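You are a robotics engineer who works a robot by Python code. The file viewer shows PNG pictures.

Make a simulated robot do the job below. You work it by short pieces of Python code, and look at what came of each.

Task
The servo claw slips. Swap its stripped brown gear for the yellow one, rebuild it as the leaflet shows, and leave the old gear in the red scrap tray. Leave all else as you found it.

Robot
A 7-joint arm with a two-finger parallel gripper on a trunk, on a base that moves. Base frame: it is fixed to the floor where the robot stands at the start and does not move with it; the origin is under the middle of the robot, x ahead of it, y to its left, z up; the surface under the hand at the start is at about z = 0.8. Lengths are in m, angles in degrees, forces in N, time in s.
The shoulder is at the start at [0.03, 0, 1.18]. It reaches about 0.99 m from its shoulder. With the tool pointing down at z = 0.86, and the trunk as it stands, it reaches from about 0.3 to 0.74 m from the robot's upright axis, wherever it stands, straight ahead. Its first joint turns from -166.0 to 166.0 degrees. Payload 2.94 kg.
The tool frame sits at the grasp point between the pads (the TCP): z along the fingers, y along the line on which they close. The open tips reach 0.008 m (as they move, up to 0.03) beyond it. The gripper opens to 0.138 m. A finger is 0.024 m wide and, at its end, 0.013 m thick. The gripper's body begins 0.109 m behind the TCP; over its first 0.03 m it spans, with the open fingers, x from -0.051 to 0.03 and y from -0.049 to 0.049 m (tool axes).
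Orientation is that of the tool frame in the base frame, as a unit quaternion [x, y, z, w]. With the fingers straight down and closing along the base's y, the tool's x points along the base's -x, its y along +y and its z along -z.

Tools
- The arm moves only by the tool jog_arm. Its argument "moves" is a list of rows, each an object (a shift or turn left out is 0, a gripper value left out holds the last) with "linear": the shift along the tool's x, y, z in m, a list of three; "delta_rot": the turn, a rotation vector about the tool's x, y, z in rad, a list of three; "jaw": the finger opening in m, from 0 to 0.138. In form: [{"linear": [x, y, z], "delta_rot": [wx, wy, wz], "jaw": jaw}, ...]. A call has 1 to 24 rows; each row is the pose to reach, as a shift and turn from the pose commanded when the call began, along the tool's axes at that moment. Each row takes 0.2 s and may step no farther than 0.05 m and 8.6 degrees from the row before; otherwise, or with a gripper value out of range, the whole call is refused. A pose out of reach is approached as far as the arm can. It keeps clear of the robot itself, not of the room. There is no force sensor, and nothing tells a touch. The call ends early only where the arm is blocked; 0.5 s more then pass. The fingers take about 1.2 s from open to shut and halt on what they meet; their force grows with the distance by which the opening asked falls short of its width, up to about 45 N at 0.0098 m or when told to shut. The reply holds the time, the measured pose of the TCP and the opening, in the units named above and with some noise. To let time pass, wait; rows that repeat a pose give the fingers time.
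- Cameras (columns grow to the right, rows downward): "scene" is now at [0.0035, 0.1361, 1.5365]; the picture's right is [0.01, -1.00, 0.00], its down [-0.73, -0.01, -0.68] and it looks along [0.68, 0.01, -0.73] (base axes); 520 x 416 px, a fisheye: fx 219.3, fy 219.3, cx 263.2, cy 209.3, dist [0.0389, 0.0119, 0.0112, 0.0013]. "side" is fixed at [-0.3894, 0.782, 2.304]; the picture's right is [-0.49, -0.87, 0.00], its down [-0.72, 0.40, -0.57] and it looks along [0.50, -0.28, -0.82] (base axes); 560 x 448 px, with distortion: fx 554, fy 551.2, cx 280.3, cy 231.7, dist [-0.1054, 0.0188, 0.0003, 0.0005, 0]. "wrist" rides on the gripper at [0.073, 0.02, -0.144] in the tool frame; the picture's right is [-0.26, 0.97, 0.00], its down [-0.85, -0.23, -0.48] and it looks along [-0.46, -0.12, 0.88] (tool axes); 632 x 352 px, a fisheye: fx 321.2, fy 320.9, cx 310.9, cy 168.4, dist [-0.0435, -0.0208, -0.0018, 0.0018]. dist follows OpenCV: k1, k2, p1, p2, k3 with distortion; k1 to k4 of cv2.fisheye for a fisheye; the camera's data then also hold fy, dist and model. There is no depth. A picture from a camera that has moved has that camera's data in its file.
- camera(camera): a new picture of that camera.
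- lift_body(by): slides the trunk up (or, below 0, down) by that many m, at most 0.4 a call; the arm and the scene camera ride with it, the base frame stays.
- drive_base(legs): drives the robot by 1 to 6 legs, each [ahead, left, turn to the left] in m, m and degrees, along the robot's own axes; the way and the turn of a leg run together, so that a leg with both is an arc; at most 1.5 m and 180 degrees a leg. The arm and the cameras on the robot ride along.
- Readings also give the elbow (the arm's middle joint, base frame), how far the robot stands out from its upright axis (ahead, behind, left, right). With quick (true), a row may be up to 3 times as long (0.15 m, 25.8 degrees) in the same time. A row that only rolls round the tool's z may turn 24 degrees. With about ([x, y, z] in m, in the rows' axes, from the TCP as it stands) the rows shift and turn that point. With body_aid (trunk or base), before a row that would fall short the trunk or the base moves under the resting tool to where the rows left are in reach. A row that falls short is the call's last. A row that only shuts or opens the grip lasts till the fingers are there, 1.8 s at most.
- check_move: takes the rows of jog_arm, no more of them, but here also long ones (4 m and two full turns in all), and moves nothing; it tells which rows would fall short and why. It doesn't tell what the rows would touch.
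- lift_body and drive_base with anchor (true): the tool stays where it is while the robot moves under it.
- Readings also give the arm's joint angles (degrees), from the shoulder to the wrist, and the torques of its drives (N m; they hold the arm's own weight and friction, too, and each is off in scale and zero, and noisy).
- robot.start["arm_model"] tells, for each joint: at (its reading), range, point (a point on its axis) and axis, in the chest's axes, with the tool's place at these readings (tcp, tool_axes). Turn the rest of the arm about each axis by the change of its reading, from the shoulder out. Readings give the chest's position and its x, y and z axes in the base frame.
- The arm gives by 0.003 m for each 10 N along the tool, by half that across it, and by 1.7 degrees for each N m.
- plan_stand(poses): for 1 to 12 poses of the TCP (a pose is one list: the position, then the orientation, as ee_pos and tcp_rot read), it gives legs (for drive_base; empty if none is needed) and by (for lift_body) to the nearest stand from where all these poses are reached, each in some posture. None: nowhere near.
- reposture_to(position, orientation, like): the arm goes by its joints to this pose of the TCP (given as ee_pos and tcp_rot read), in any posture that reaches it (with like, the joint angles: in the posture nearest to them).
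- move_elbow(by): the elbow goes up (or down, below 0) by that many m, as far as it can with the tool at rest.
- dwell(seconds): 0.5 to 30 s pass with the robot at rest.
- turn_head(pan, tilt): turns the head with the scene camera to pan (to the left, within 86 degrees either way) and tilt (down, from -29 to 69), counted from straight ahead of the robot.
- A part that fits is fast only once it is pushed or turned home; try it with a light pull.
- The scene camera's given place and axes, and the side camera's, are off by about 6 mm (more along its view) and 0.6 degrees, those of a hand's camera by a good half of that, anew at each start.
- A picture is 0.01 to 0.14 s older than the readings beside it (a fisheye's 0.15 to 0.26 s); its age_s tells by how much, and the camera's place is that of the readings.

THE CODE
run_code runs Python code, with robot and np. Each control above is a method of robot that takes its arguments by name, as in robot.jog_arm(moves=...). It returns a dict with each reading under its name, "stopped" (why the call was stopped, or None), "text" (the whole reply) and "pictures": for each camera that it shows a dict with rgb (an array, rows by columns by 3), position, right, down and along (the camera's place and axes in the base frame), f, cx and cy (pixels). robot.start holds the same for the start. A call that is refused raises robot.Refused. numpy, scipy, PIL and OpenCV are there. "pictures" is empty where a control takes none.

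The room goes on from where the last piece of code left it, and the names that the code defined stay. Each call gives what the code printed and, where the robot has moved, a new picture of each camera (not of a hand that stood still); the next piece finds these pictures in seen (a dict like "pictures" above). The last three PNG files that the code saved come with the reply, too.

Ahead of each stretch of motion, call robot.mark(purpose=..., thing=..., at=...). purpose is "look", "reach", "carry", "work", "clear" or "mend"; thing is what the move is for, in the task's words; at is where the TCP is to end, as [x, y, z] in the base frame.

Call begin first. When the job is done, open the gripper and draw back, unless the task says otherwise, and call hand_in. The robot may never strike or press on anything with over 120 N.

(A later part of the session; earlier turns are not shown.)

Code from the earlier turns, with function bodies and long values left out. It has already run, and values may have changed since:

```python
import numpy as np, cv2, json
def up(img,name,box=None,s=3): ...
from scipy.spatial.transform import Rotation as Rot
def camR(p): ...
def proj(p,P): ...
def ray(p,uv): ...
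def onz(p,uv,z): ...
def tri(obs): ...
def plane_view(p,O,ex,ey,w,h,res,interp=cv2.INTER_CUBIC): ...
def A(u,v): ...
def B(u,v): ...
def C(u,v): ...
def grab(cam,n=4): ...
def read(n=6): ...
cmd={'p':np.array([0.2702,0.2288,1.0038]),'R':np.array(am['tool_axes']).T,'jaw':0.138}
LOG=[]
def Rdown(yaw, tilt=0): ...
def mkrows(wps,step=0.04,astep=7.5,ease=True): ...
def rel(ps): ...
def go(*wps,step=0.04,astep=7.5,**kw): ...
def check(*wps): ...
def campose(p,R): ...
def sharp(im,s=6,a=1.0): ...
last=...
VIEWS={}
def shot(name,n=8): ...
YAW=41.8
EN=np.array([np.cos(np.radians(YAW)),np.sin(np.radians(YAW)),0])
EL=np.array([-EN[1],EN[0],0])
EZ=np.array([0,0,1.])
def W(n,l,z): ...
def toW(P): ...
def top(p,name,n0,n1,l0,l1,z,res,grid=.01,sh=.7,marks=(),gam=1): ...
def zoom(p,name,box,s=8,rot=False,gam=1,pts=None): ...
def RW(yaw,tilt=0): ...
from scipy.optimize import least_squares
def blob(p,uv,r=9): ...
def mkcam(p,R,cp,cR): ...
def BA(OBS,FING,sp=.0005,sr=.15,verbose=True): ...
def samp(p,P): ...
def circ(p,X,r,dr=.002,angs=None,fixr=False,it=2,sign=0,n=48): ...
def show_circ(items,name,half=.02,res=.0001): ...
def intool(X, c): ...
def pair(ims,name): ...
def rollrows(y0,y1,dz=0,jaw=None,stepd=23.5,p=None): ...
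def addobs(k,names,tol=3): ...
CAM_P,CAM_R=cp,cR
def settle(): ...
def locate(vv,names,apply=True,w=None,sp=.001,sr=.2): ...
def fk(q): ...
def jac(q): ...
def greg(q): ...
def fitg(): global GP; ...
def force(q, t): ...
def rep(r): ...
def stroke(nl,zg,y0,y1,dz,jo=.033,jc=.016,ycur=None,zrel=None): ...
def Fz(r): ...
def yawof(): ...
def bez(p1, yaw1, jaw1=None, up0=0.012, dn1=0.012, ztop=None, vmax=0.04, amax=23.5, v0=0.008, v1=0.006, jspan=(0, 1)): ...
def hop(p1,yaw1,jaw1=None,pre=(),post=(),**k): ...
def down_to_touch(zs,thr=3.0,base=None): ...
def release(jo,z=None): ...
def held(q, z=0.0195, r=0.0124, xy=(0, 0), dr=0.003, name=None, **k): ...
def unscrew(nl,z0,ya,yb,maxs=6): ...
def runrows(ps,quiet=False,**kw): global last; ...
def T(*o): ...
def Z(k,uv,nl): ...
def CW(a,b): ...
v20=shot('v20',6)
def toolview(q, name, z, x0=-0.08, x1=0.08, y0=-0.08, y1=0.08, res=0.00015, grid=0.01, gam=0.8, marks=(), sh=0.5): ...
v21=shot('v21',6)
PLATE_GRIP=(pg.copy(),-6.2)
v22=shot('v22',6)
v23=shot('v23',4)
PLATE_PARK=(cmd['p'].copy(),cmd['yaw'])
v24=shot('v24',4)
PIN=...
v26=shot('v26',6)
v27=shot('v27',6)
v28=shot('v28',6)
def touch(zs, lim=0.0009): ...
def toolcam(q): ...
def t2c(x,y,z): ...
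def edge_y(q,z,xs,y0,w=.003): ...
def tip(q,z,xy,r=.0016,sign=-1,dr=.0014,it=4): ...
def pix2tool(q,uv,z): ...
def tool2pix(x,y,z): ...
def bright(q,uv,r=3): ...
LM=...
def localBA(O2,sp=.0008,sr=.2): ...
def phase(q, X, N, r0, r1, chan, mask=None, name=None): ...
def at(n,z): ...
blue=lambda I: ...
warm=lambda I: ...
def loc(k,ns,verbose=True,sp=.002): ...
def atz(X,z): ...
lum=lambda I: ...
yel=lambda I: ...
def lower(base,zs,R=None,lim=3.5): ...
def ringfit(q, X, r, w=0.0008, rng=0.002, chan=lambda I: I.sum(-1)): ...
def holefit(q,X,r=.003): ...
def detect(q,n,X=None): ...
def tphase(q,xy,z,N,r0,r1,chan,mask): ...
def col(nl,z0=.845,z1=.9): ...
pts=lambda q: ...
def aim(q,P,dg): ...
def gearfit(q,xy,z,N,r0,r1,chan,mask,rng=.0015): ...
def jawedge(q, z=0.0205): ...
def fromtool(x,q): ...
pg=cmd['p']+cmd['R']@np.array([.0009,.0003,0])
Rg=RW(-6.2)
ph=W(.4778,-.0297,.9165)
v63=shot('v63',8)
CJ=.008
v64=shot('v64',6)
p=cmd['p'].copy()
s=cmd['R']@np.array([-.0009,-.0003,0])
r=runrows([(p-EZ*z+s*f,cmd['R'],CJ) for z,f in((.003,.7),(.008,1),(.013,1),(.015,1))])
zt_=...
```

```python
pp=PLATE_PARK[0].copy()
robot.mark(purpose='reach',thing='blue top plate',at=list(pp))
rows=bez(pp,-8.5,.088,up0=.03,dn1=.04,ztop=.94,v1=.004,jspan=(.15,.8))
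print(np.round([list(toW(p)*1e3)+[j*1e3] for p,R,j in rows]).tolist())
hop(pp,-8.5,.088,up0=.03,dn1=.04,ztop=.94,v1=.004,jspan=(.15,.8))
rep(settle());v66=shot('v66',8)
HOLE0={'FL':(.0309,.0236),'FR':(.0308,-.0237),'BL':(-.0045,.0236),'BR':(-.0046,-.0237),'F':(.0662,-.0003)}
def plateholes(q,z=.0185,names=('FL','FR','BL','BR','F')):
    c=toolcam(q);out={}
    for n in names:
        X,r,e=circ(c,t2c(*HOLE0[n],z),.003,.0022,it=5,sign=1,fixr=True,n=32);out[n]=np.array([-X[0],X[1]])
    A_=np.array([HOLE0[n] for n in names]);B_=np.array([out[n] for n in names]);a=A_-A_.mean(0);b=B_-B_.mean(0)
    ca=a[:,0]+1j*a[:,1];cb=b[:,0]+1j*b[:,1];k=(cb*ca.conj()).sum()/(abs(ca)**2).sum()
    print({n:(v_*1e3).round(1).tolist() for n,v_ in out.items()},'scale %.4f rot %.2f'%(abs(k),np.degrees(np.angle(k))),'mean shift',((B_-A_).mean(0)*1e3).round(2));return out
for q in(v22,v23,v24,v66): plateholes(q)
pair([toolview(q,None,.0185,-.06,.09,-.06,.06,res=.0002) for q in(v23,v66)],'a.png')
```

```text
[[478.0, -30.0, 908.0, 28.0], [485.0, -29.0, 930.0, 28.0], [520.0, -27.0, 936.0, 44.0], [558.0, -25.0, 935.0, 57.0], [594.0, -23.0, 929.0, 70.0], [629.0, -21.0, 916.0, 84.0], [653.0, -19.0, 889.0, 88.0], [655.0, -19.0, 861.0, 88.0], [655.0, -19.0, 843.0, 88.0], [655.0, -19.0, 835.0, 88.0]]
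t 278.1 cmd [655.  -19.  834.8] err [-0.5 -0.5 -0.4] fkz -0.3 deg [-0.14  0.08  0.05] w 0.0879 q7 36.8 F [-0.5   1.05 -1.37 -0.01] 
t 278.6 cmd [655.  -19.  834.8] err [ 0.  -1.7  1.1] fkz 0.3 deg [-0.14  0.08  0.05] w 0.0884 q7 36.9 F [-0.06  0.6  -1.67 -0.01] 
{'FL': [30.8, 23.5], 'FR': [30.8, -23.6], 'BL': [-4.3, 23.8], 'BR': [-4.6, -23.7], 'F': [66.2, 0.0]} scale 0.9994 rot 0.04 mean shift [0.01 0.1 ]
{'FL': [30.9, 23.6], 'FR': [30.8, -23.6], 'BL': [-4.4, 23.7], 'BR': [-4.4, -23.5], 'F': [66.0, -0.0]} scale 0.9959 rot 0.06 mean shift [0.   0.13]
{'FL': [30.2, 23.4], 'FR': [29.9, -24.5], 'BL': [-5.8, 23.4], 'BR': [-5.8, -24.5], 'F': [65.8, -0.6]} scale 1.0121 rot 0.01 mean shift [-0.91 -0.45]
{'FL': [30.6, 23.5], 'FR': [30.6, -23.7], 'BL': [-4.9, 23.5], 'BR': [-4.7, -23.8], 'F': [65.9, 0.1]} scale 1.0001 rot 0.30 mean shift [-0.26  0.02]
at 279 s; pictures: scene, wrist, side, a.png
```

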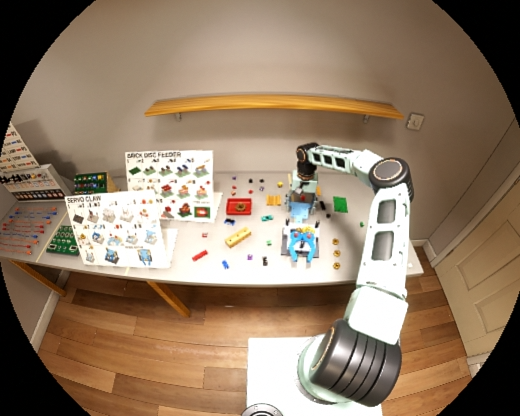

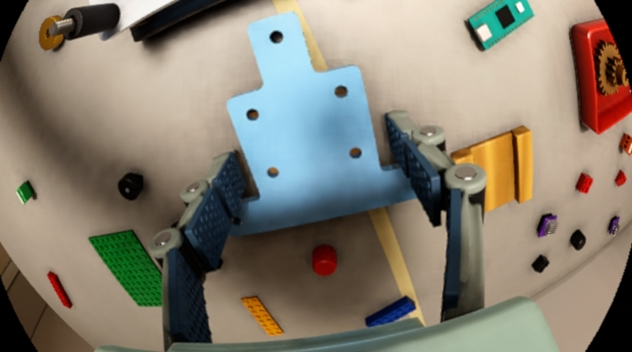

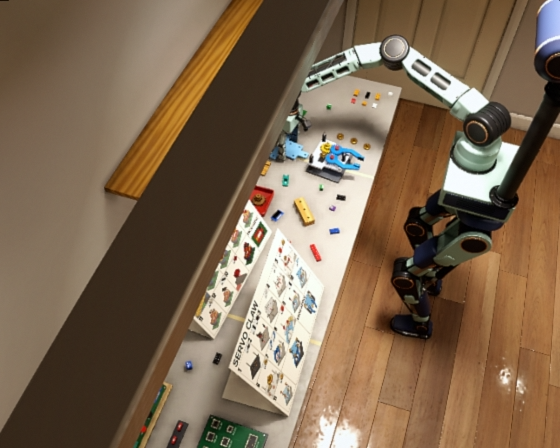

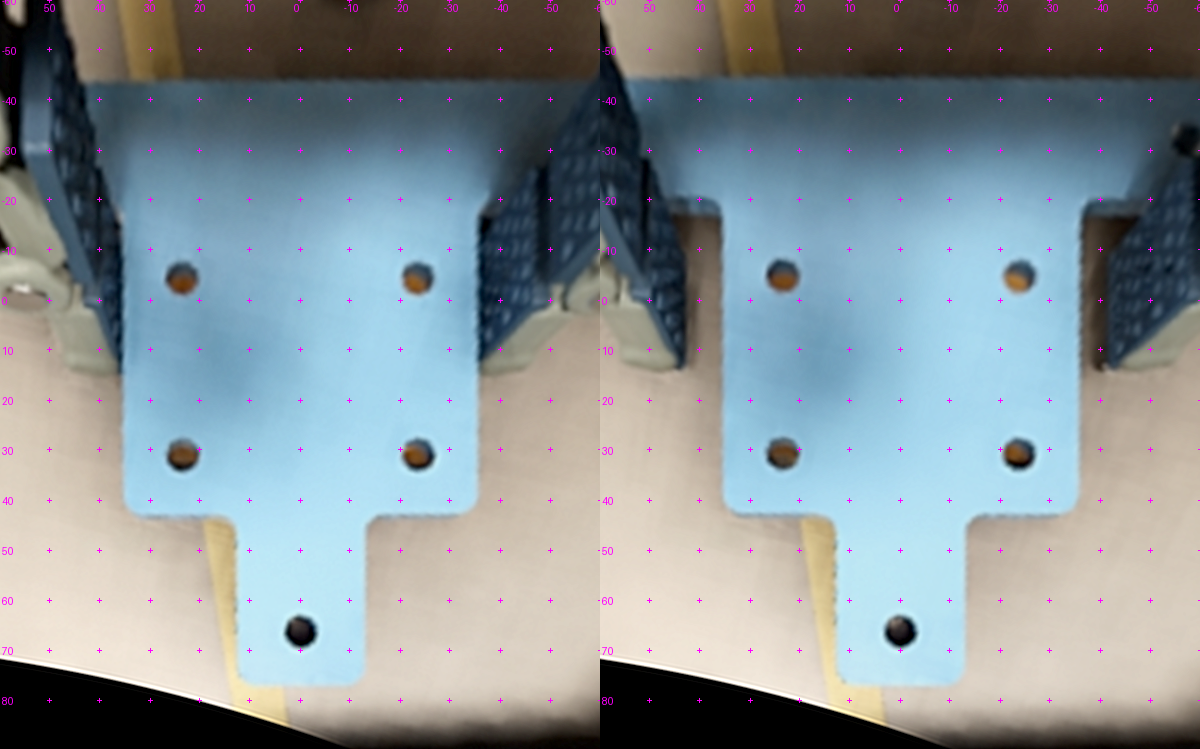

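```python
pg=cmd['p'].copy();PJ=.063
runrows([(pg,cmd['R'],PJ)])
ph=PLATE_GRIP[0]+EZ*.0145
robot.mark(purpose='carry',thing='blue top plate',at=list(PLATE_GRIP[0]))
rows=bez(ph,-6.2,up0=.08,dn1=.008,ztop=.94,v1=.003)
print(np.round([list(toW(p)*1e3) for p,R,j in rows]).tolist())
hop(ph,-6.2,up0=.08,dn1=.008,ztop=.94,v1=.003)
rep(settle());v67=shot('v67',8)
def patch(q,X,h,res): return plane_view(q,X+h*EN+h*EL,-EL,-EN,2*h,2*h,res,cv2.INTER_CUBIC).astype(np.float32)
def match(ref,q,X,h=.012,rng=.004,res=.0002):
    a=patch(ref,X,h,res);b=patch(q,X,h+rng,res)
    g=lambda im:(lambda s:s-cv2.GaussianBlur(s,(0,0),.003/res))(np.log(im+15))
    m=cv2.matchTemplate(g(b),g(a),cv2.TM_CCOEFF_NORMED);i,j=np.unravel_index(m.argmax(),m.shape)
    if i in(0,m.shape[0]-1) or j in(0,m.shape[1]-1): return None,0
    di=(m[i-1,j]-m[i+1,j])/(2*(m[i-1,j]-2*m[i,j]+m[i+1,j]));dj_=(m[i,j-1]-m[i,j+1])/(2*(m[i,j-1]-2*m[i,j]+m[i,j+1]))
    return X-EN*((i+di)*res-rng)-EL*((j+dj_)*res-rng),m.max()
def relloc(ref,q,feats,verbose=True):
    for it in range(2):
        Xs=[];U=[];sc_=[]
        for f in feats:
            X=W(*f[:3]);Y,s=match(ref,q,X,f[3])
            if Y is not None and s>.6: Xs.append(X);U.append(proj(q,Y)[0]);sc_.append(round(float(s),2))
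        Xs=np.array(Xs);U=np.array(U)
        def cam(x): return mkcam(q['tp']+x[:3],Rot.from_rotvec(x[3:]).as_matrix()@q['tR'],CAM_P,CAM_R)
        s=least_squares(lambda x:np.concatenate([((proj(cam(x),Xs)-U)/.2).ravel(),x[:3]/.003,x[3:]/np.radians([.1,.1,.5])]),np.zeros(6),loss='soft_l1',x_scale=.001)
        q.update(cam(s.x));q['off']=s.x
    if verbose: print('off (n,l,z)',(np.array([s.x[:3]@EN,s.x[:3]@EL,s.x[2]])*1e3).round(2),'deg',np.degrees(s.x[3:]).round(2),'res',np.linalg.norm(proj(q,Xs)-U,axis=1).round(1),sc_)
    return s.x
FE=[(.385,-.135,.8105,.017),(.44,-.145,.8105,.017),(.495,-.15,.8105,.017),(.497,.115,.81,.014),(.4955,.059,.8453,.006),(.4815,-.072,.8453,.006),(.470,.034,.865,.0035),(.44,.048,.857,.005),(.61,.12,.803,.02),(.735,-.047,.812,.016),(.69,-.133,.808,.024),(.54,.24,.822,.02)]
v21.update(campose(v21['tp'],v21['tR']))
im=v21['rgb'].copy()
pair([zoom(q,None,(60,0,560,330),1.8 and 2,pts=proj(q,[W(*f[:3]) for f in FE])) for q in(v21,)],'b.png')
relloc(v21,v22,FE);relloc(v21,v67,FE);plateholes(v67)
pair([toolview(q,None,.0185,-.03,.085,-.06,.06,res=.00015) for q in(v22,v67)],'a.png')
```

```text
t 279.3 cmd [655.  -19.  834.8] err [ 0.  -1.7  1.2] fkz 0.4 deg [-0.14  0.08  0.05] w 0.0718 q7 36.9 F [ 0.27  0.77 -1.92 -0.  ] 
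[[655.0, -19.0, 849.0], [655.0, -19.0, 876.0], [655.0, -19.0, 913.0], [627.0, -17.0, 932.0], [590.0, -15.0, 937.0], [554.0, -13.0, 937.0], [525.0, -11.0, 933.0], [511.0, -10.0, 924.0], [511.0, -10.0, 916.0]]
t 281.5 cmd [510.9 -10.  916. ] err [ 0.1 -0.5 -0.9] fkz -0.8 deg [-0.33 -0.11 -0.07] w 0.0718 q7 50.3 F [ 0.38  0.62 -1.45 -0.05] 
t 282.0 cmd [510.9 -10.  916. ] err [ 0.3 -0.6 -0.4] fkz 0.3 deg [-0.33 -0.11 -0.07] w 0.0718 q7 50.2 F [-0.13  0.68 -0.81 -0.06] 
off (n,l,z) [-0.52 -3.53 -0.48] deg [-0.  -0.   0.1] res [0.] [0.99]
off (n,l,z) [ 0.05 -1.86 -0.29] deg [-0.   -0.    0.06] res [0.] [0.99]
{'FL': [30.5, 23.7], 'FR': [30.8, -23.7], 'BL': [-4.7, 23.8], 'BR': [-4.7, -23.7], 'F': [66.4, 0.2]} scale 1.0035 rot 0.27 mean shift [-0.1   0.19]
at 282 s; pictures: scene, wrist, side, b.png, a.png
```

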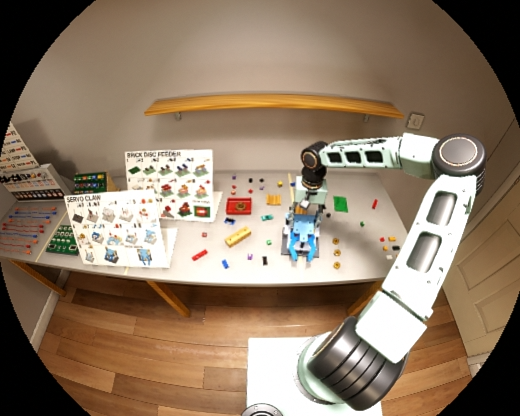

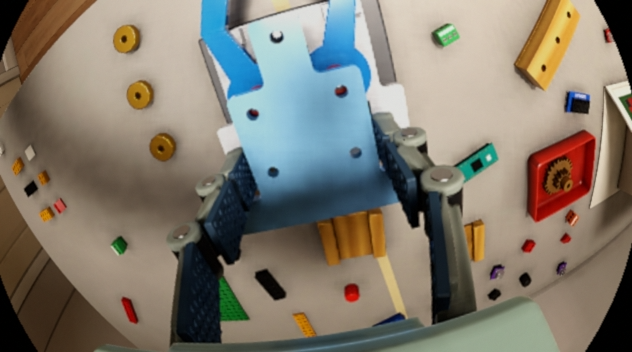

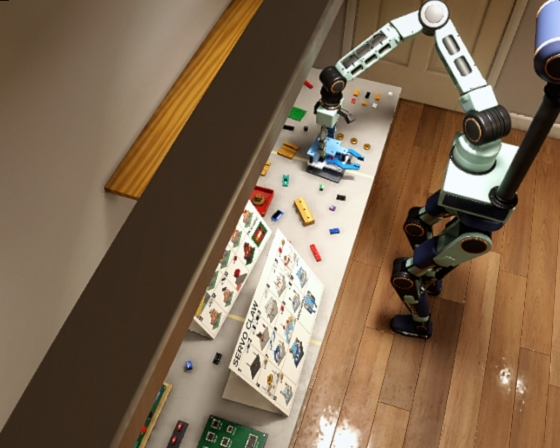

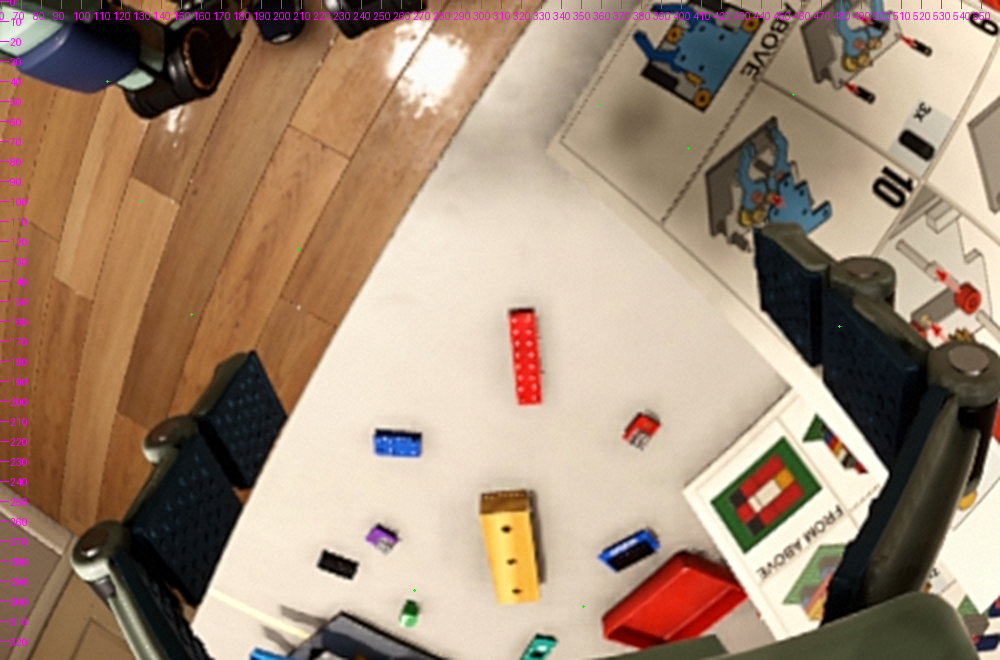

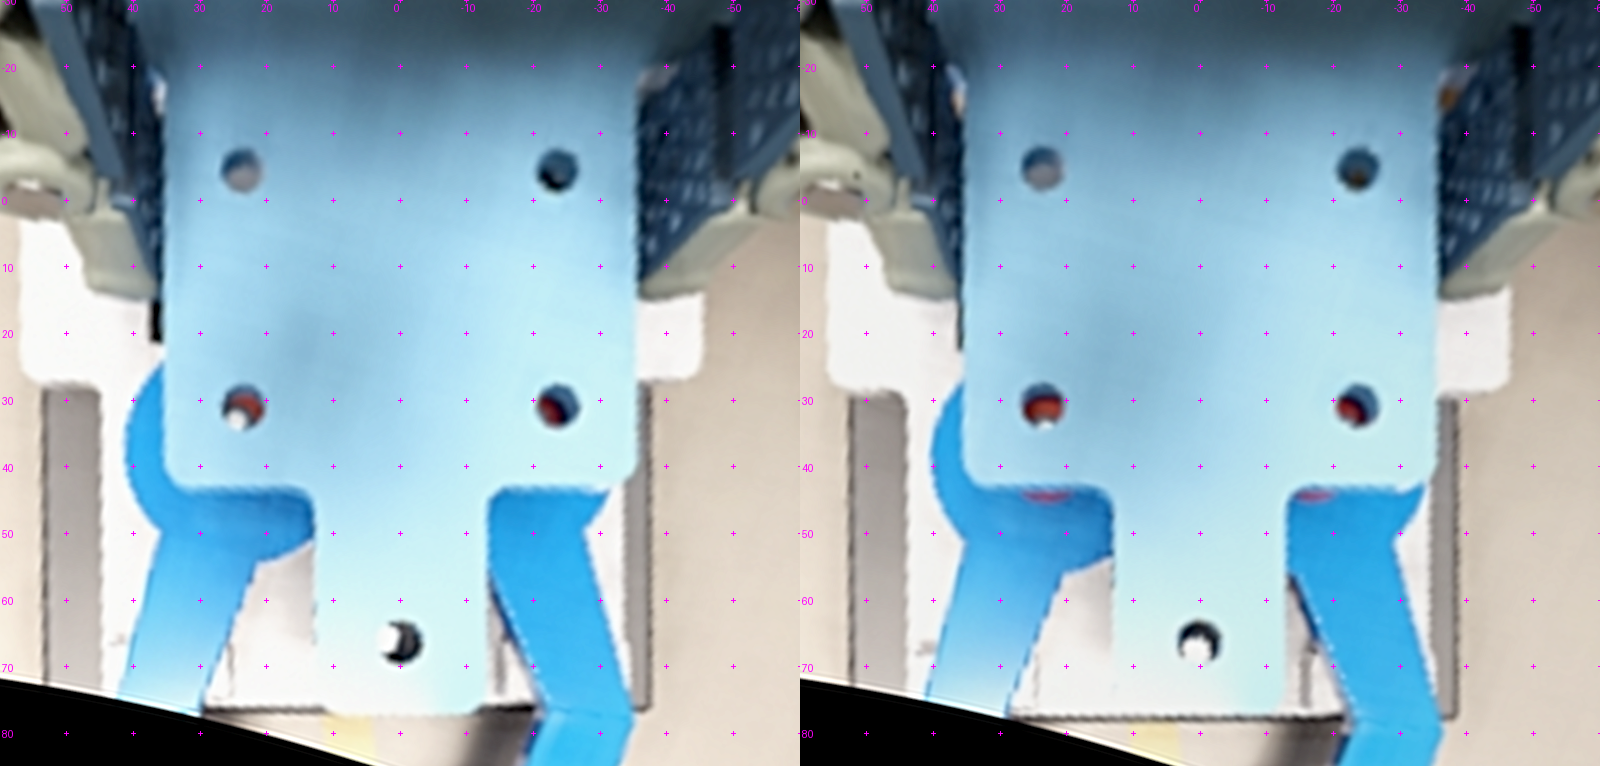

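```python
import inspect
print(len(LOG), [ (i,LOG[i][0] if not isinstance(LOG[i][0],dict) else None) for i in range(len(LOG))][-10:])
print(sorted(VIEWS.keys()))
print(cmd, toW(cmd['p']))
print(FE)
print(PIN)
print(LM)
print(v67.keys())
```

```text
126 [(116, array([ 0.7547, -0.2264,  0.829 ])), (117, array([ 0.696 , -0.0577,  0.9165])), (118, array([ 0.6953, -0.0581,  0.912 ])), (119, array([ 0.6962, -0.0578,  0.897 ])), (120, array([ 0.6962, -0.0578,  0.895 ])), (121, array([ 0.6962, -0.0578,  0.8935])), (122, array([ 0.6962, -0.0578,  0.8942])), (123, array([0.821 , 0.0684, 0.8348])), (124, array([0.821 , 0.0684, 0.8348])), (125, array([ 0.7076, -0.0209,  0.916 ]))]
['v1', 'v10', 'v11', 'v12', 'v13', 'v14', 'v15', 'v16', 'v17', 'v18', 'v19', 'v2', 'v20', 'v21', 'v22', 'v23', 'v24', 'v25', 'v26', 'v27', 'v28', 'v29', 'v3', 'v30', 'v31', 'v32', 'v33', 'v34', 'v35', 'v36', 'v37', 'v38', 'v39', 'v4', 'v40', 'v41', 'v42', 'v43', 'v44', 'v45', 'v46', 'v47', 'v48', 'v49', 'v5', 'v50', 'v51', 'v52', 'v53', 'v54', 'v55', 'v56', 'v57', 'v58', 'v59', 'v6', 'v60', 'v61', 'v62', 'v63', 'v64', 'v65', 'v66', 'v67', 'v7', 'v8', 'v9']
{'p': array([ 0.7076, -0.0209,  0.916 ]), 'R': array([[-0.8131, -0.5821,  0.    ],
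       [-0.5821,  0.8131,  0.    ],
       [ 0.    ,  0.    , -1.    ]]), 'jaw': np.float64(0.063), 'yaw': -6.2} [ 0.5109 -0.01    0.916 ]
[(0.385, -0.135, 0.8105, 0.017), (0.44, -0.145, 0.8105, 0.017), (0.495, -0.15, 0.8105, 0.017), (0.497, 0.115, 0.81, 0.014), (0.4955, 0.059, 0.8453, 0.006), (0.4815, -0.072, 0.8453, 0.006), (0.47, 0.034, 0.865, 0.0035), (0.44, 0.048, 0.857, 0.005), (0.61, 0.12, 0.803, 0.02), (0.735, -0.047, 0.812, 0.016), (0.69, -0.133, 0.808, 0.024), (0.54, 0.24, 0.822, 0.02)]
{'FR': array([ 0.4777, -0.0303]), 'FL': array([0.4827, 0.0168]), 'BR': array([ 0.5132, -0.0341]), 'BL': array([0.5179, 0.0129]), 'F': array([ 0.4451, -0.0032])}
{'pFR': array([ 0.6957, -0.0584,  0.8845]), 'pFL': array([ 0.6684, -0.0195,  0.8846]), 'pBR': array([ 0.7255, -0.0373,  0.8842]), 'pF': array([ 0.6535, -0.0594,  0.8892]), 'cL': array([ 0.6687, -0.0197,  0.8756]), 'hub': array([ 0.7249, -0.0373,  0.8752]), 'sv': array([ 0.7043, -0.0082,  0.8618]), 'k1': array([0.7639, 0.0303, 0.8181]), 'k2': array([0.78  , 0.0693, 0.8197]), 'k3': array([0.8095, 0.0889, 0.8194]), 'k4': array([0.8064, 0.03  , 0.8188]), 'k5': array([0.836 , 0.0496, 0.8187]), 'pL': array([0.7021, 0.0446, 0.89  ])}
dict_keys(['position', 'right', 'down', 'along', 'f', 'cx', 'cy', 'fy', 'dist', 'model', 'age_s', 'rgb', 'meas', 'tp', 'tR', 'off'])
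at 282 s; pictures: none, as the robot has not moved
```

```python
for i,L in enumerate(LOG):
    r=L[2]
    print(i, np.round(toW(L[0])*1000,1) if not isinstance(L[0],str) else L[0], {k:r[k] for k in r if k in('t','time','time_s')}) if 55<i<80 else None
print(LOG[60][2].keys())
for v in ['v20','v21','v22','v23','v67']:
    q=VIEWS[v]; print(v, type(q), q is globals().get(v), np.round(toW(q['tp'])*1000,1), np.round(q['position'],4), q['rgb'].dtype, q.get('off'))
import dis
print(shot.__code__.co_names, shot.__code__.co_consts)
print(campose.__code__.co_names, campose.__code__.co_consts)
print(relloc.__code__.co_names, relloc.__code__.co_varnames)
```

```text
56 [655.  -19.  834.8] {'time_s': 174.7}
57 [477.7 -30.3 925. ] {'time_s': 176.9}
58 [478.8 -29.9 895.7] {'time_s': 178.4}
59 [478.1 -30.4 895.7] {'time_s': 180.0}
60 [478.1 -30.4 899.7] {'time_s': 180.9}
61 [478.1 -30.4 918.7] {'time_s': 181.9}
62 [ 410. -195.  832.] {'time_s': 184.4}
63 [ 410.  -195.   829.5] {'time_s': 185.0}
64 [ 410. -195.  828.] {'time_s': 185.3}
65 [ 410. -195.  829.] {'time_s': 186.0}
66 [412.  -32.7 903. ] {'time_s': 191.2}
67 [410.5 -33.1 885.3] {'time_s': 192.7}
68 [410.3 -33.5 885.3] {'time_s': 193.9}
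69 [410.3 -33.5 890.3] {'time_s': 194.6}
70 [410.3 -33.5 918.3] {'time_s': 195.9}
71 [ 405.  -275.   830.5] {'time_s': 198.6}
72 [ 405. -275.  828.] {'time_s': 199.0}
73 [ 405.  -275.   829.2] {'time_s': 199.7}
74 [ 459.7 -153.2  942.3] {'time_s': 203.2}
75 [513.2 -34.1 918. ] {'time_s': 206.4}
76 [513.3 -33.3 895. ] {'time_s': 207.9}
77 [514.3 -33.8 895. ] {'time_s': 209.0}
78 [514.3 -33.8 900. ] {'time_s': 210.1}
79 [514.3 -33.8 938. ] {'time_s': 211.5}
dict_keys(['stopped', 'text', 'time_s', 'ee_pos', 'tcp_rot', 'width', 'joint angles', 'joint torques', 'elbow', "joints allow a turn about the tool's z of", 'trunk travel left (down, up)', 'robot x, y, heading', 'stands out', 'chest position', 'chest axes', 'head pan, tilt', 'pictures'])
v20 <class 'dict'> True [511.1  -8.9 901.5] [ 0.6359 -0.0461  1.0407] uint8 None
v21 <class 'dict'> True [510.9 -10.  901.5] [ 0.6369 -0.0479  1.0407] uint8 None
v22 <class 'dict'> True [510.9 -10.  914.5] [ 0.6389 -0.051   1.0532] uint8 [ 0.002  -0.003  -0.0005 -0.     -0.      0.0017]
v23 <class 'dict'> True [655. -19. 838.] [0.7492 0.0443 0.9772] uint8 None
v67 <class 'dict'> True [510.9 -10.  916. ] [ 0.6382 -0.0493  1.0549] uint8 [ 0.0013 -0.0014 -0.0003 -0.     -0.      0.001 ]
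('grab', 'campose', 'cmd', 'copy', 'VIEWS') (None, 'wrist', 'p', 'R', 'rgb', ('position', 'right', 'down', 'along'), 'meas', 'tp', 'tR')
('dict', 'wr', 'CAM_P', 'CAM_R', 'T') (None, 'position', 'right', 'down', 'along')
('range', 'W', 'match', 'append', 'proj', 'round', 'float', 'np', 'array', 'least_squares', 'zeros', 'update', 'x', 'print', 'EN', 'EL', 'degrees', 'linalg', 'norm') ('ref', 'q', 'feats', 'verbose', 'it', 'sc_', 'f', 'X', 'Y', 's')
at 282 s; pictures: none, as the robot has not moved
```

```python
for i,L in enumerate(LOG):
    r=L[2]
    if 48<i<57: print(i, np.round(toW(L[0])*1000,1), r['time_s'], r['width'], list(r['pictures'].keys()), np.round(toW(np.array(r['ee_pos']))*1000,1))
from PIL import Image
for v in ['v20','v22','v67']:
    Image.fromarray(VIEWS[v]['rgb']).resize((1264,704),Image.LANCZOS).save(v+'.png')
```

```text
49 [ 495.  -150.   829.2] 165.4 0.0395 [] [ 495.1 -151.4  830.7]
50 [511.1  -8.9 901.5] 167.5 0.0922 [] [511.7  -9.8 900.9]
51 [510.9 -10.  901.5] 168.9 0.0719 [] [510.8 -10.3 902.8]
52 [510.9 -10.  914.5] 170.2 0.0719 [] [510.8 -12.3 917. ]
53 [655. -19. 838.] 172.5 0.0719 [] [655.9 -20.2 839.7]
54 [655.  -19.  834.5] 173.4 0.0719 [] [654.6 -20.4 837.1]
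55 [655.  -19.  833.3] 173.8 0.0719 [] [654.6 -20.4 837.1]
56 [655.  -19.  834.8] 174.7 0.0884 [] [655.  -20.9 834.3]
at 282 s; pictures: v20.png, v22.png, v67.png
```

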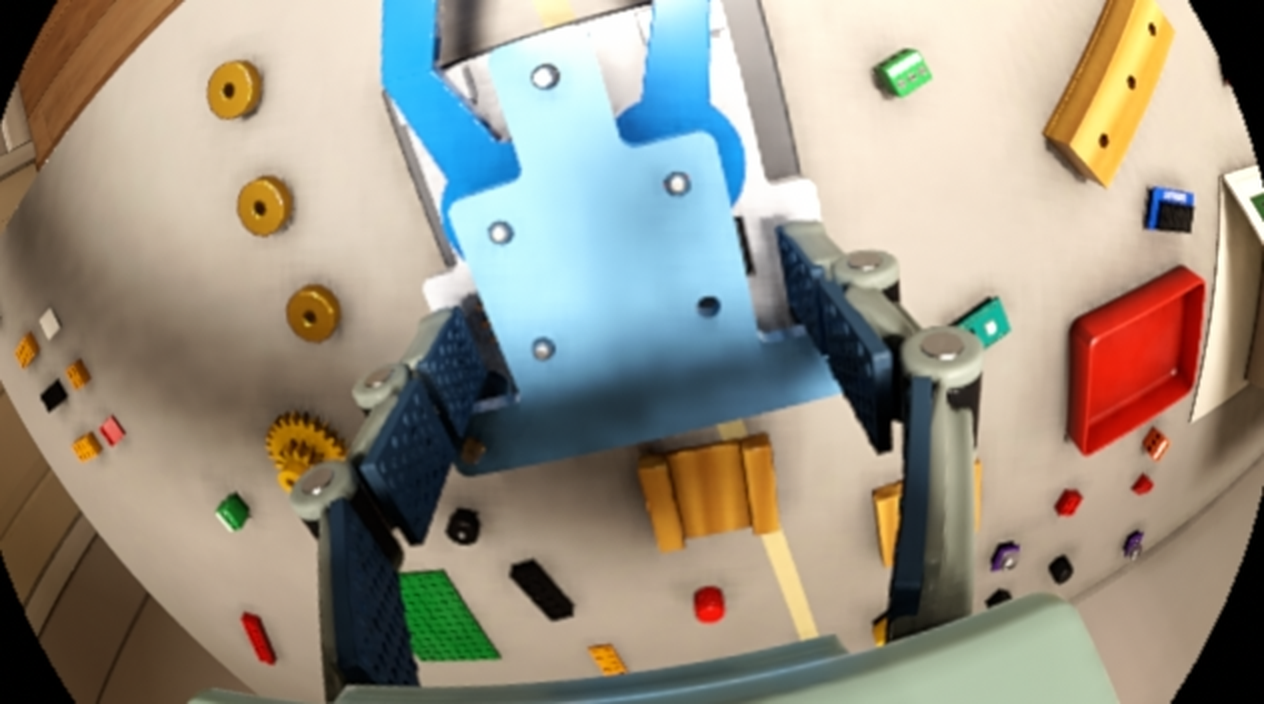

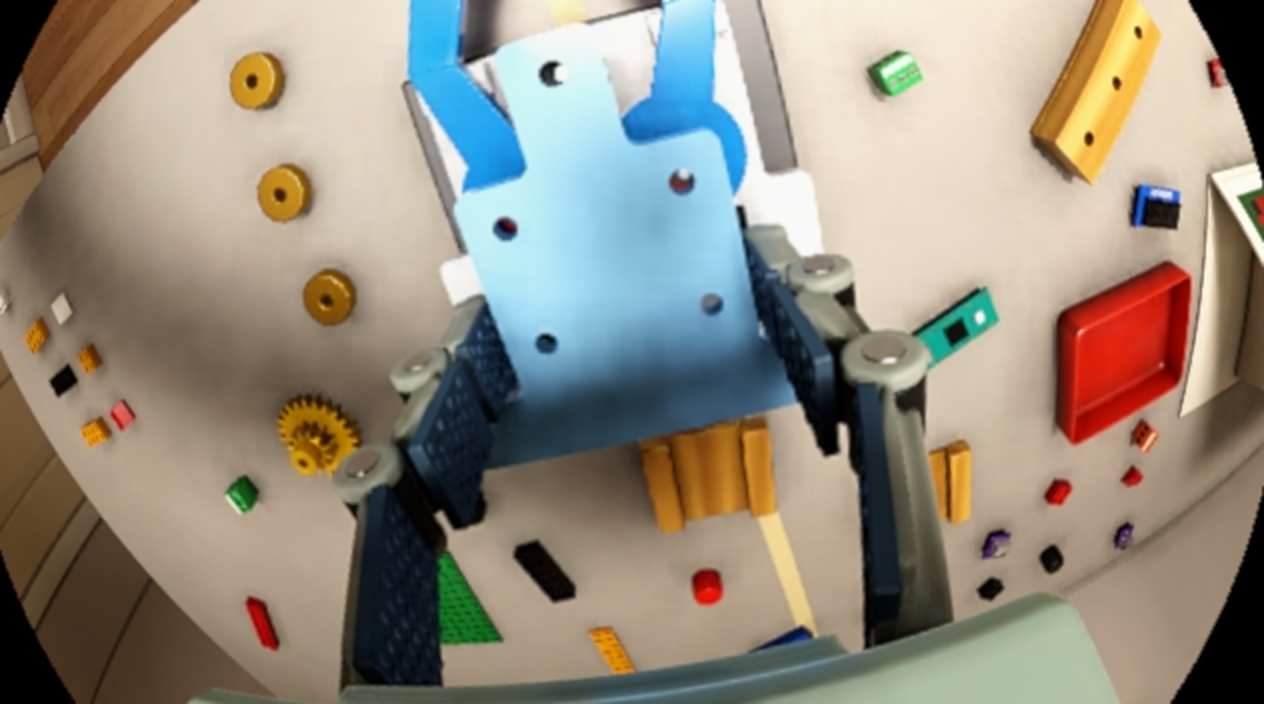

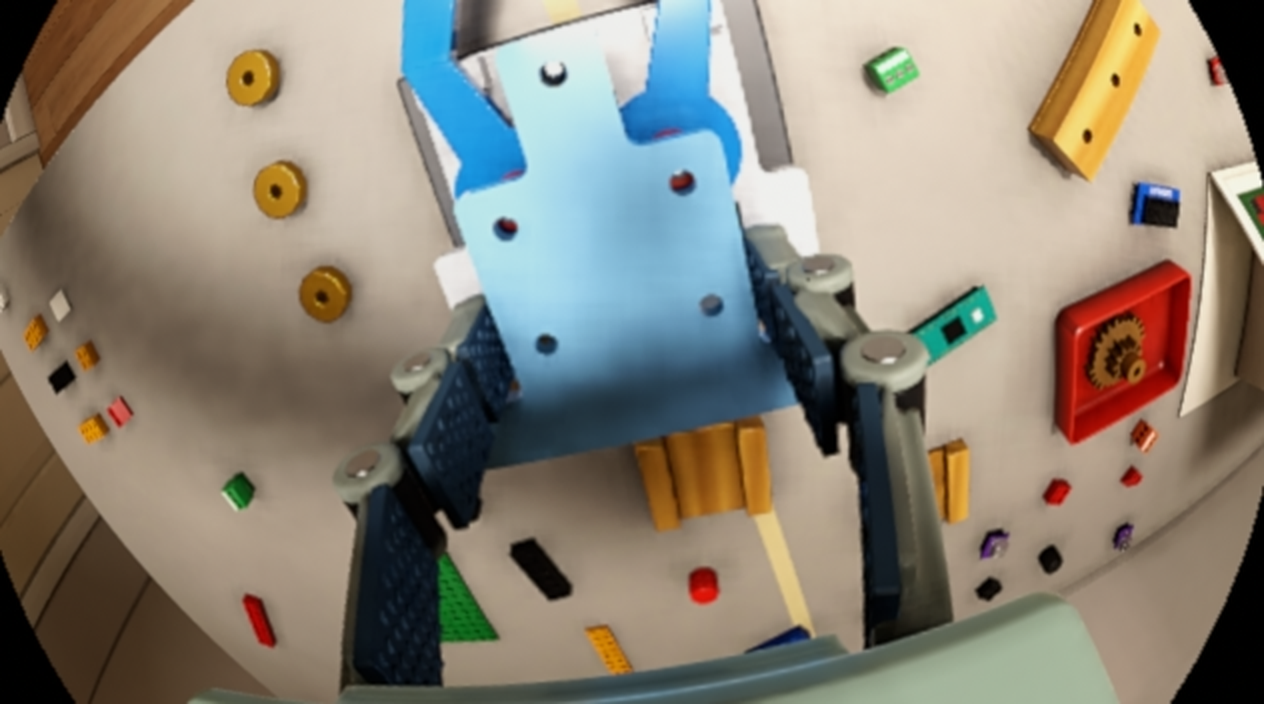

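```python
def resetpose(q):
    c=campose(q['tp'],q['tR'])
    for k in ('position','right','down','along'): q[k]=np.array(c[k]).copy()
resetpose(v20); resetpose(v67); resetpose(v22)
# plate holes in tool frame, nominal
h20=plateholes(v20); h67=plateholes(v67)
print(h20); print(h67)
relloc(v20,v67,FE)
```

```text
{'FL': [31.0, 22.2], 'FR': [30.1, -24.9], 'BL': [-5.1, 22.8], 'BR': [-5.3, -24.7], 'F': [66.1, -1.4]} scale 1.0053 rot -0.38 mean shift [-0.37 -1.09]
{'FL': [30.5, 23.7], 'FR': [30.8, -23.7], 'BL': [-4.7, 23.8], 'BR': [-4.7, -23.7], 'F': [66.4, 0.2]} scale 1.0035 rot 0.27 mean shift [-0.1   0.19]
{'FL': array([0.031 , 0.0222]), 'FR': array([ 0.0301, -0.0249]), 'BL': array([-0.0051,  0.0228]), 'BR': array([-0.0053, -0.0247]), 'F': array([ 0.0661, -0.0014])}
{'FL': array([0.0305, 0.0237]), 'FR': array([ 0.0308, -0.0237]), 'BL': array([-0.0047,  0.0238]), 'BR': array([-0.0047, -0.0237]), 'F': array([0.0664, 0.0002])}
off (n,l,z) [ 0.94 -0.27  0.39] deg [ 0.13  0.11 -0.02] res [0.1 0.1 0.1 0.2 3.9 0.1 1.2 0.1 0.1] [0.93, 0.96, 0.93, 0.91, 0.98, 0.98, 0.98, 0.91, 0.94]
at 282 s; pictures: none, as the robot has not moved
```

```python
def holesW(q,h):
    out={}
    for k,xy in h.items():
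        uv=tool2pix(xy[0],xy[1],0.0185)
        uv=np.array(uv).ravel()
        out[k]=uv
    return out
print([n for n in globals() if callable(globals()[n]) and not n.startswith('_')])
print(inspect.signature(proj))
def camtool(q,x):
    # point given in tool frame -> world by the (corrected) camera pose
    Rc=np.array([q['right'],q['down'],q['along']]).T
    return np.array(q['position'])+Rc@(CAM_R.T@(np.array(x)-CAM_P))
for k in h20:
    a=toW(camtool(v20,[*h20[k],0.0185])); b=toW(camtool(v67,[*h67[k],0.0185]))
    print(k,np.round(a*1000,1),np.round(b*1000,1),np.round((a-b)*1000,1))
print(np.round(toW(camtool(v20,[0,0,0]))*1000,1),np.round(toW(camtool(v67,[0,0,0]))*1000,1))
toolview(v67,'t67.png',0.0185,-0.02,0.085,-0.05,0.05,res=0.0001)
```

```text
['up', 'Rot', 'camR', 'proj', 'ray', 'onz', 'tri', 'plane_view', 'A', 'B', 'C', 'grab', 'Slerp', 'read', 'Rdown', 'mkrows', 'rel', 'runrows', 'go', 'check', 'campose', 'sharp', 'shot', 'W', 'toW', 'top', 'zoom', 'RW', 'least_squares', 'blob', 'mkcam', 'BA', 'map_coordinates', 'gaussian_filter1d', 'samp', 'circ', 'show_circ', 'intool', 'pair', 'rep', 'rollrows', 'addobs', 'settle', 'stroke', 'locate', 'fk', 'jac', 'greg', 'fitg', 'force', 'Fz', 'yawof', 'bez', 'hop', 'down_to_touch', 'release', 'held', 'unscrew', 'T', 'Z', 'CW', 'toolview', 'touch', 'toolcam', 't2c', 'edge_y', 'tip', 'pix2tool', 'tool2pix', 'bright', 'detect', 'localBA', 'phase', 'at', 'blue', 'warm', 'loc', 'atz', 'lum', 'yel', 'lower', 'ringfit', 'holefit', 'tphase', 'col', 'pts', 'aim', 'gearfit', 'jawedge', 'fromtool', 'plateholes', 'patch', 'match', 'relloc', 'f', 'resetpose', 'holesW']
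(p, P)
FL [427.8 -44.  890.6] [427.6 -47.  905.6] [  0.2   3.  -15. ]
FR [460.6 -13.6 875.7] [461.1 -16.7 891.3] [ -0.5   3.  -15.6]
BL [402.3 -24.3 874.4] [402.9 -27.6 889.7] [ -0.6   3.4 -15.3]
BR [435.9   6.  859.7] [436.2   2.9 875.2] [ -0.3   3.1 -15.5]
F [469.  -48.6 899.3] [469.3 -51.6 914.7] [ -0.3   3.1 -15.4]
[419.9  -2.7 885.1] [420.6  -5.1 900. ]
at 282 s; pictures: t67.png
```

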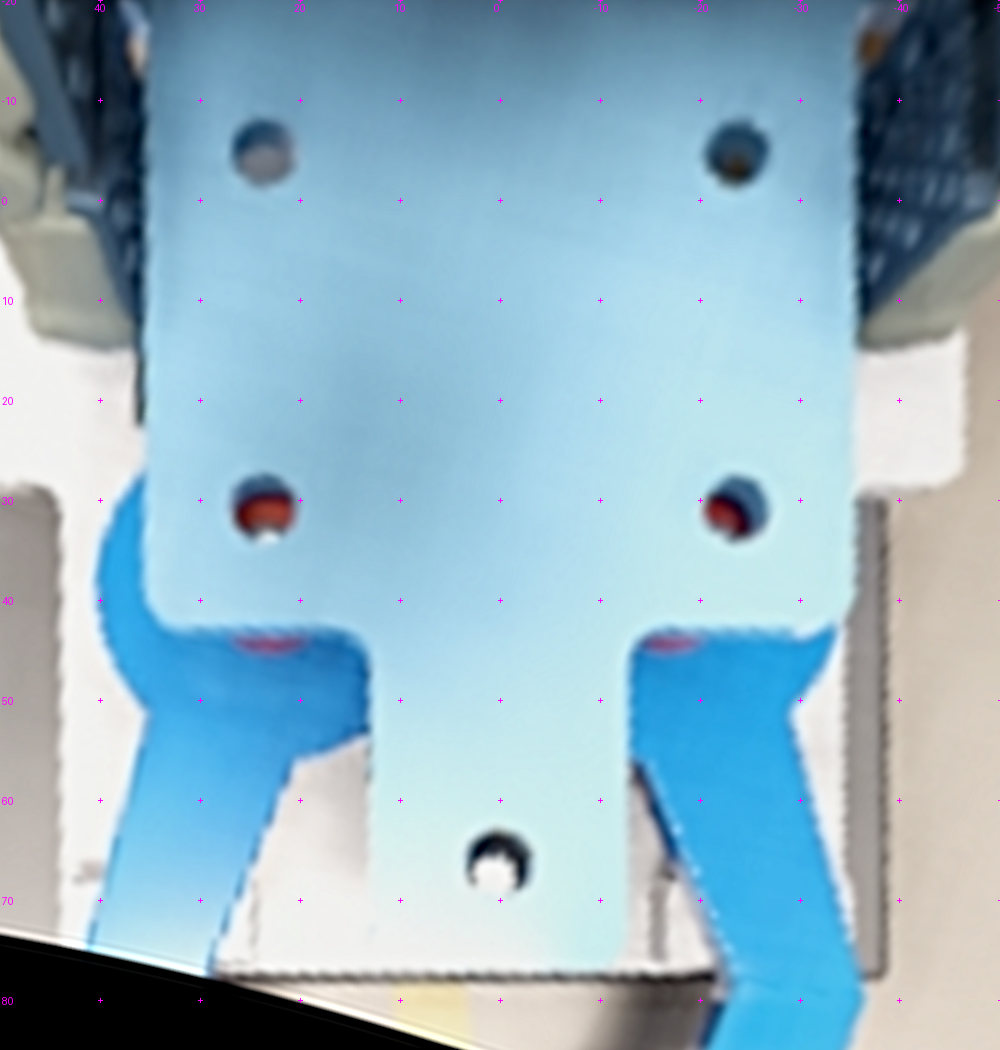

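```python
def camtool(q,x):
    Rc=np.array([q['right'],q['down'],q['along']]).T
    return np.array(q['position'])+Rc@(CAM_R@(np.array(x)-CAM_P))
for k in h20:
    a=toW(camtool(v20,[*h20[k],0.0185])); b=toW(camtool(v67,[*h67[k],0.0185]))
    print(k,np.round(a*1000,1),np.round(b*1000,1),np.round((a-b)*1000,1))
print(np.round(toW(camtool(v20,[0,0,0]))*1000,1),np.round(toW(camtool(v67,[0,0,0]))*1000,1))
print(last['ee_pos'],last['tcp_rot'], np.round(toW(np.array(last['ee_pos']))*1000,1))
```

```text
FL [482.9  16.9 883. ] [484.1  16.7 898. ] [ -1.2   0.2 -15. ]
FR [478.1 -30.  883. ] [478.7 -30.4 897.8] [ -0.5   0.4 -14.8]
BL [518.8  13.1 883. ] [519.1  12.9 898. ] [ -0.3   0.2 -15. ]
BR [513.3 -34.1 883. ] [514.  -34.3 897.8] [ -0.7   0.2 -14.8]
F [445.2  -2.4 883. ] [445.9  -2.8 897.9] [ -0.7   0.4 -14.9]
[511.1  -8.9 901.5] [511.9 -10.3 916.4]
[0.708, -0.0212, 0.9151] [-0.305, 0.952, -0.003, 0.0] [511.1 -10.5 915.1]
at 282 s; pictures: none, as the robot has not moved
```

```python
robot.mark(purpose='carry',thing='blue top plate',at=list(W(.5101,-.0099,.9015)))
R=RW(-6.2)
r=runrows([(W(.5101,-.0099,.9135),R,PJ),(W(.5101,-.0099,.9115),R,PJ),(W(.5101,-.0099,.9095),R,PJ),(W(.5101,-.0099,.9095),R,PJ)])
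v68=shot('v68')
h68=plateholes(v68)
toolview(v68,'t68.png',0.0185,-0.02,0.085,-0.05,0.05,res=0.0001)
relloc(v20,v68,FE)
for k in h20:
    a=toW(camtool(v20,[*h20[k],0.0185])); b=toW(camtool(v68,[*h68[k],0.0185]))
    print(k,np.round((a-b)*1000,1))
```

```text
t 282.9 cmd [510.1  -9.9 909.5] err [ 0.1 -1.   1. ] fkz 0.6 deg [-0.11 -0.04  0.15] w 0.0718 q7 50.3 F [ 0.67  3.22 -0.52  0.1 ] 
{'FL': [30.8, 23.8], 'FR': [30.8, -23.5], 'BL': [-4.8, 23.8], 'BR': [-4.7, -23.6], 'F': [66.1, 0.3]} scale 1.0019 rot 0.27 mean shift [-0.11  0.25]
off (n,l,z) [ 0.38 -0.12  1.84] deg [-0.01 -0.02  0.02] res [0.  0.  0.2 0.3 1.7 1.6 6.7 0.1 0.1] [0.94, 0.95, 0.91, 0.91, 0.98, 0.99, 0.98, 0.92, 0.94]
FL [ 0.5 -0.1 -9.8]
FR [ 0.8  0.  -9.8]
BL [ 1.1 -0.  -9.8]
BR [ 0.7 -0.1 -9.8]
F [ 0.5  0.2 -9.8]
at 283 s; pictures: scene, wrist, side, t68.png
```

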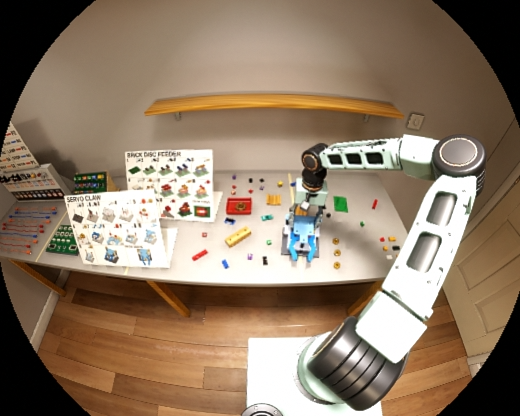

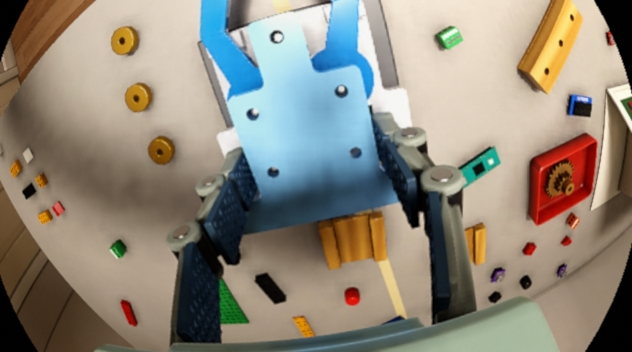

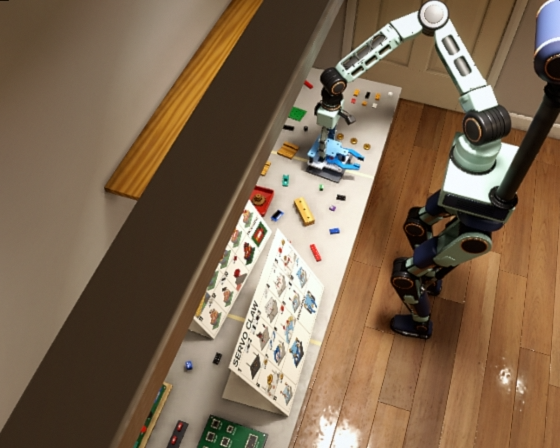

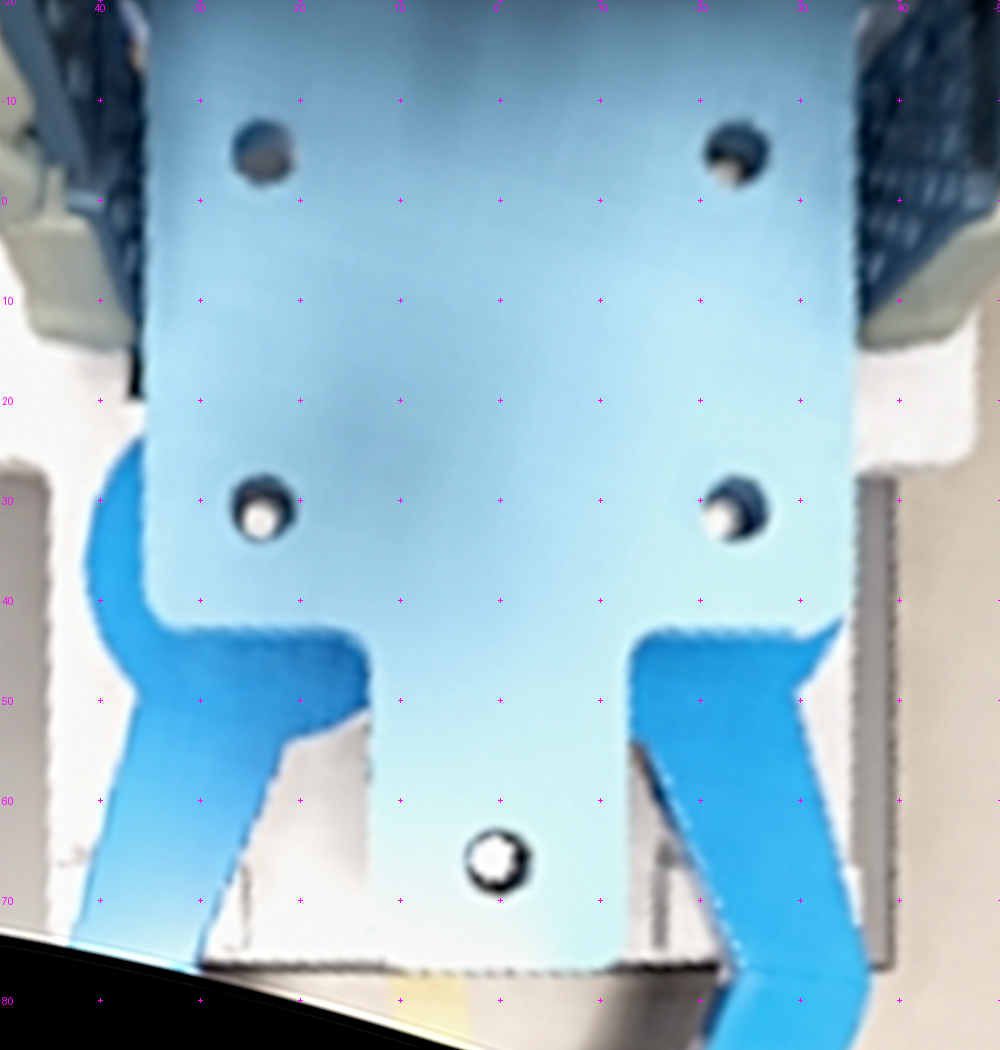

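```python
r=runrows([(W(.5104,-.0098,.9075),R,PJ),(W(.5104,-.0098,.9055),R,PJ),(W(.5104,-.0098,.9040),R,PJ),(W(.5104,-.0098,.9040),R,PJ)])
v69=shot('v69')
h69=plateholes(v69)
toolview(v69,'t69.png',0.0185,-0.02,0.085,-0.05,0.05,res=0.0001)
relloc(v20,v69,FE)
for k in h20:
    a=toW(camtool(v20,[*h20[k],0.0185])); b=toW(camtool(v69,[*h69[k],0.0185]))
    print(k,np.round((a-b)*1000,1))
```

```text
t 283.8 cmd [510.4  -9.8 904. ] err [ 0.5 -1.2  0.1] fkz 0.4 deg [0.   0.   0.04] w 0.0718 q7 50.6 F [ 0.31  3.72 -1.59  0.1 ] 
{'FL': [30.7, 23.8], 'FR': [30.9, -23.4], 'BL': [-4.8, 23.7], 'BR': [-4.5, -23.6], 'F': [66.3, 0.2]} scale 1.0010 rot 0.35 mean shift [-0.03  0.25]
off (n,l,z) [-0.35 -0.48  2.18] deg [0.02 0.02 0.13] res [0.1 0.1 0.1 0.2 0.9 7.3 0.1 0.1 0.1 3.2] [0.93, 0.95, 0.91, 0.92, 0.98, 0.98, 0.6, 0.9, 0.95, 0.93]
FL [ 0.9  0.2 -4.7]
FR [ 1.3  0.2 -4.7]
BL [ 1.6  0.4 -4.7]
BR [ 1.3  0.1 -4.7]
F [ 1.1  0.6 -4.7]
at 284 s; pictures: scene, wrist, side, t69.png
```

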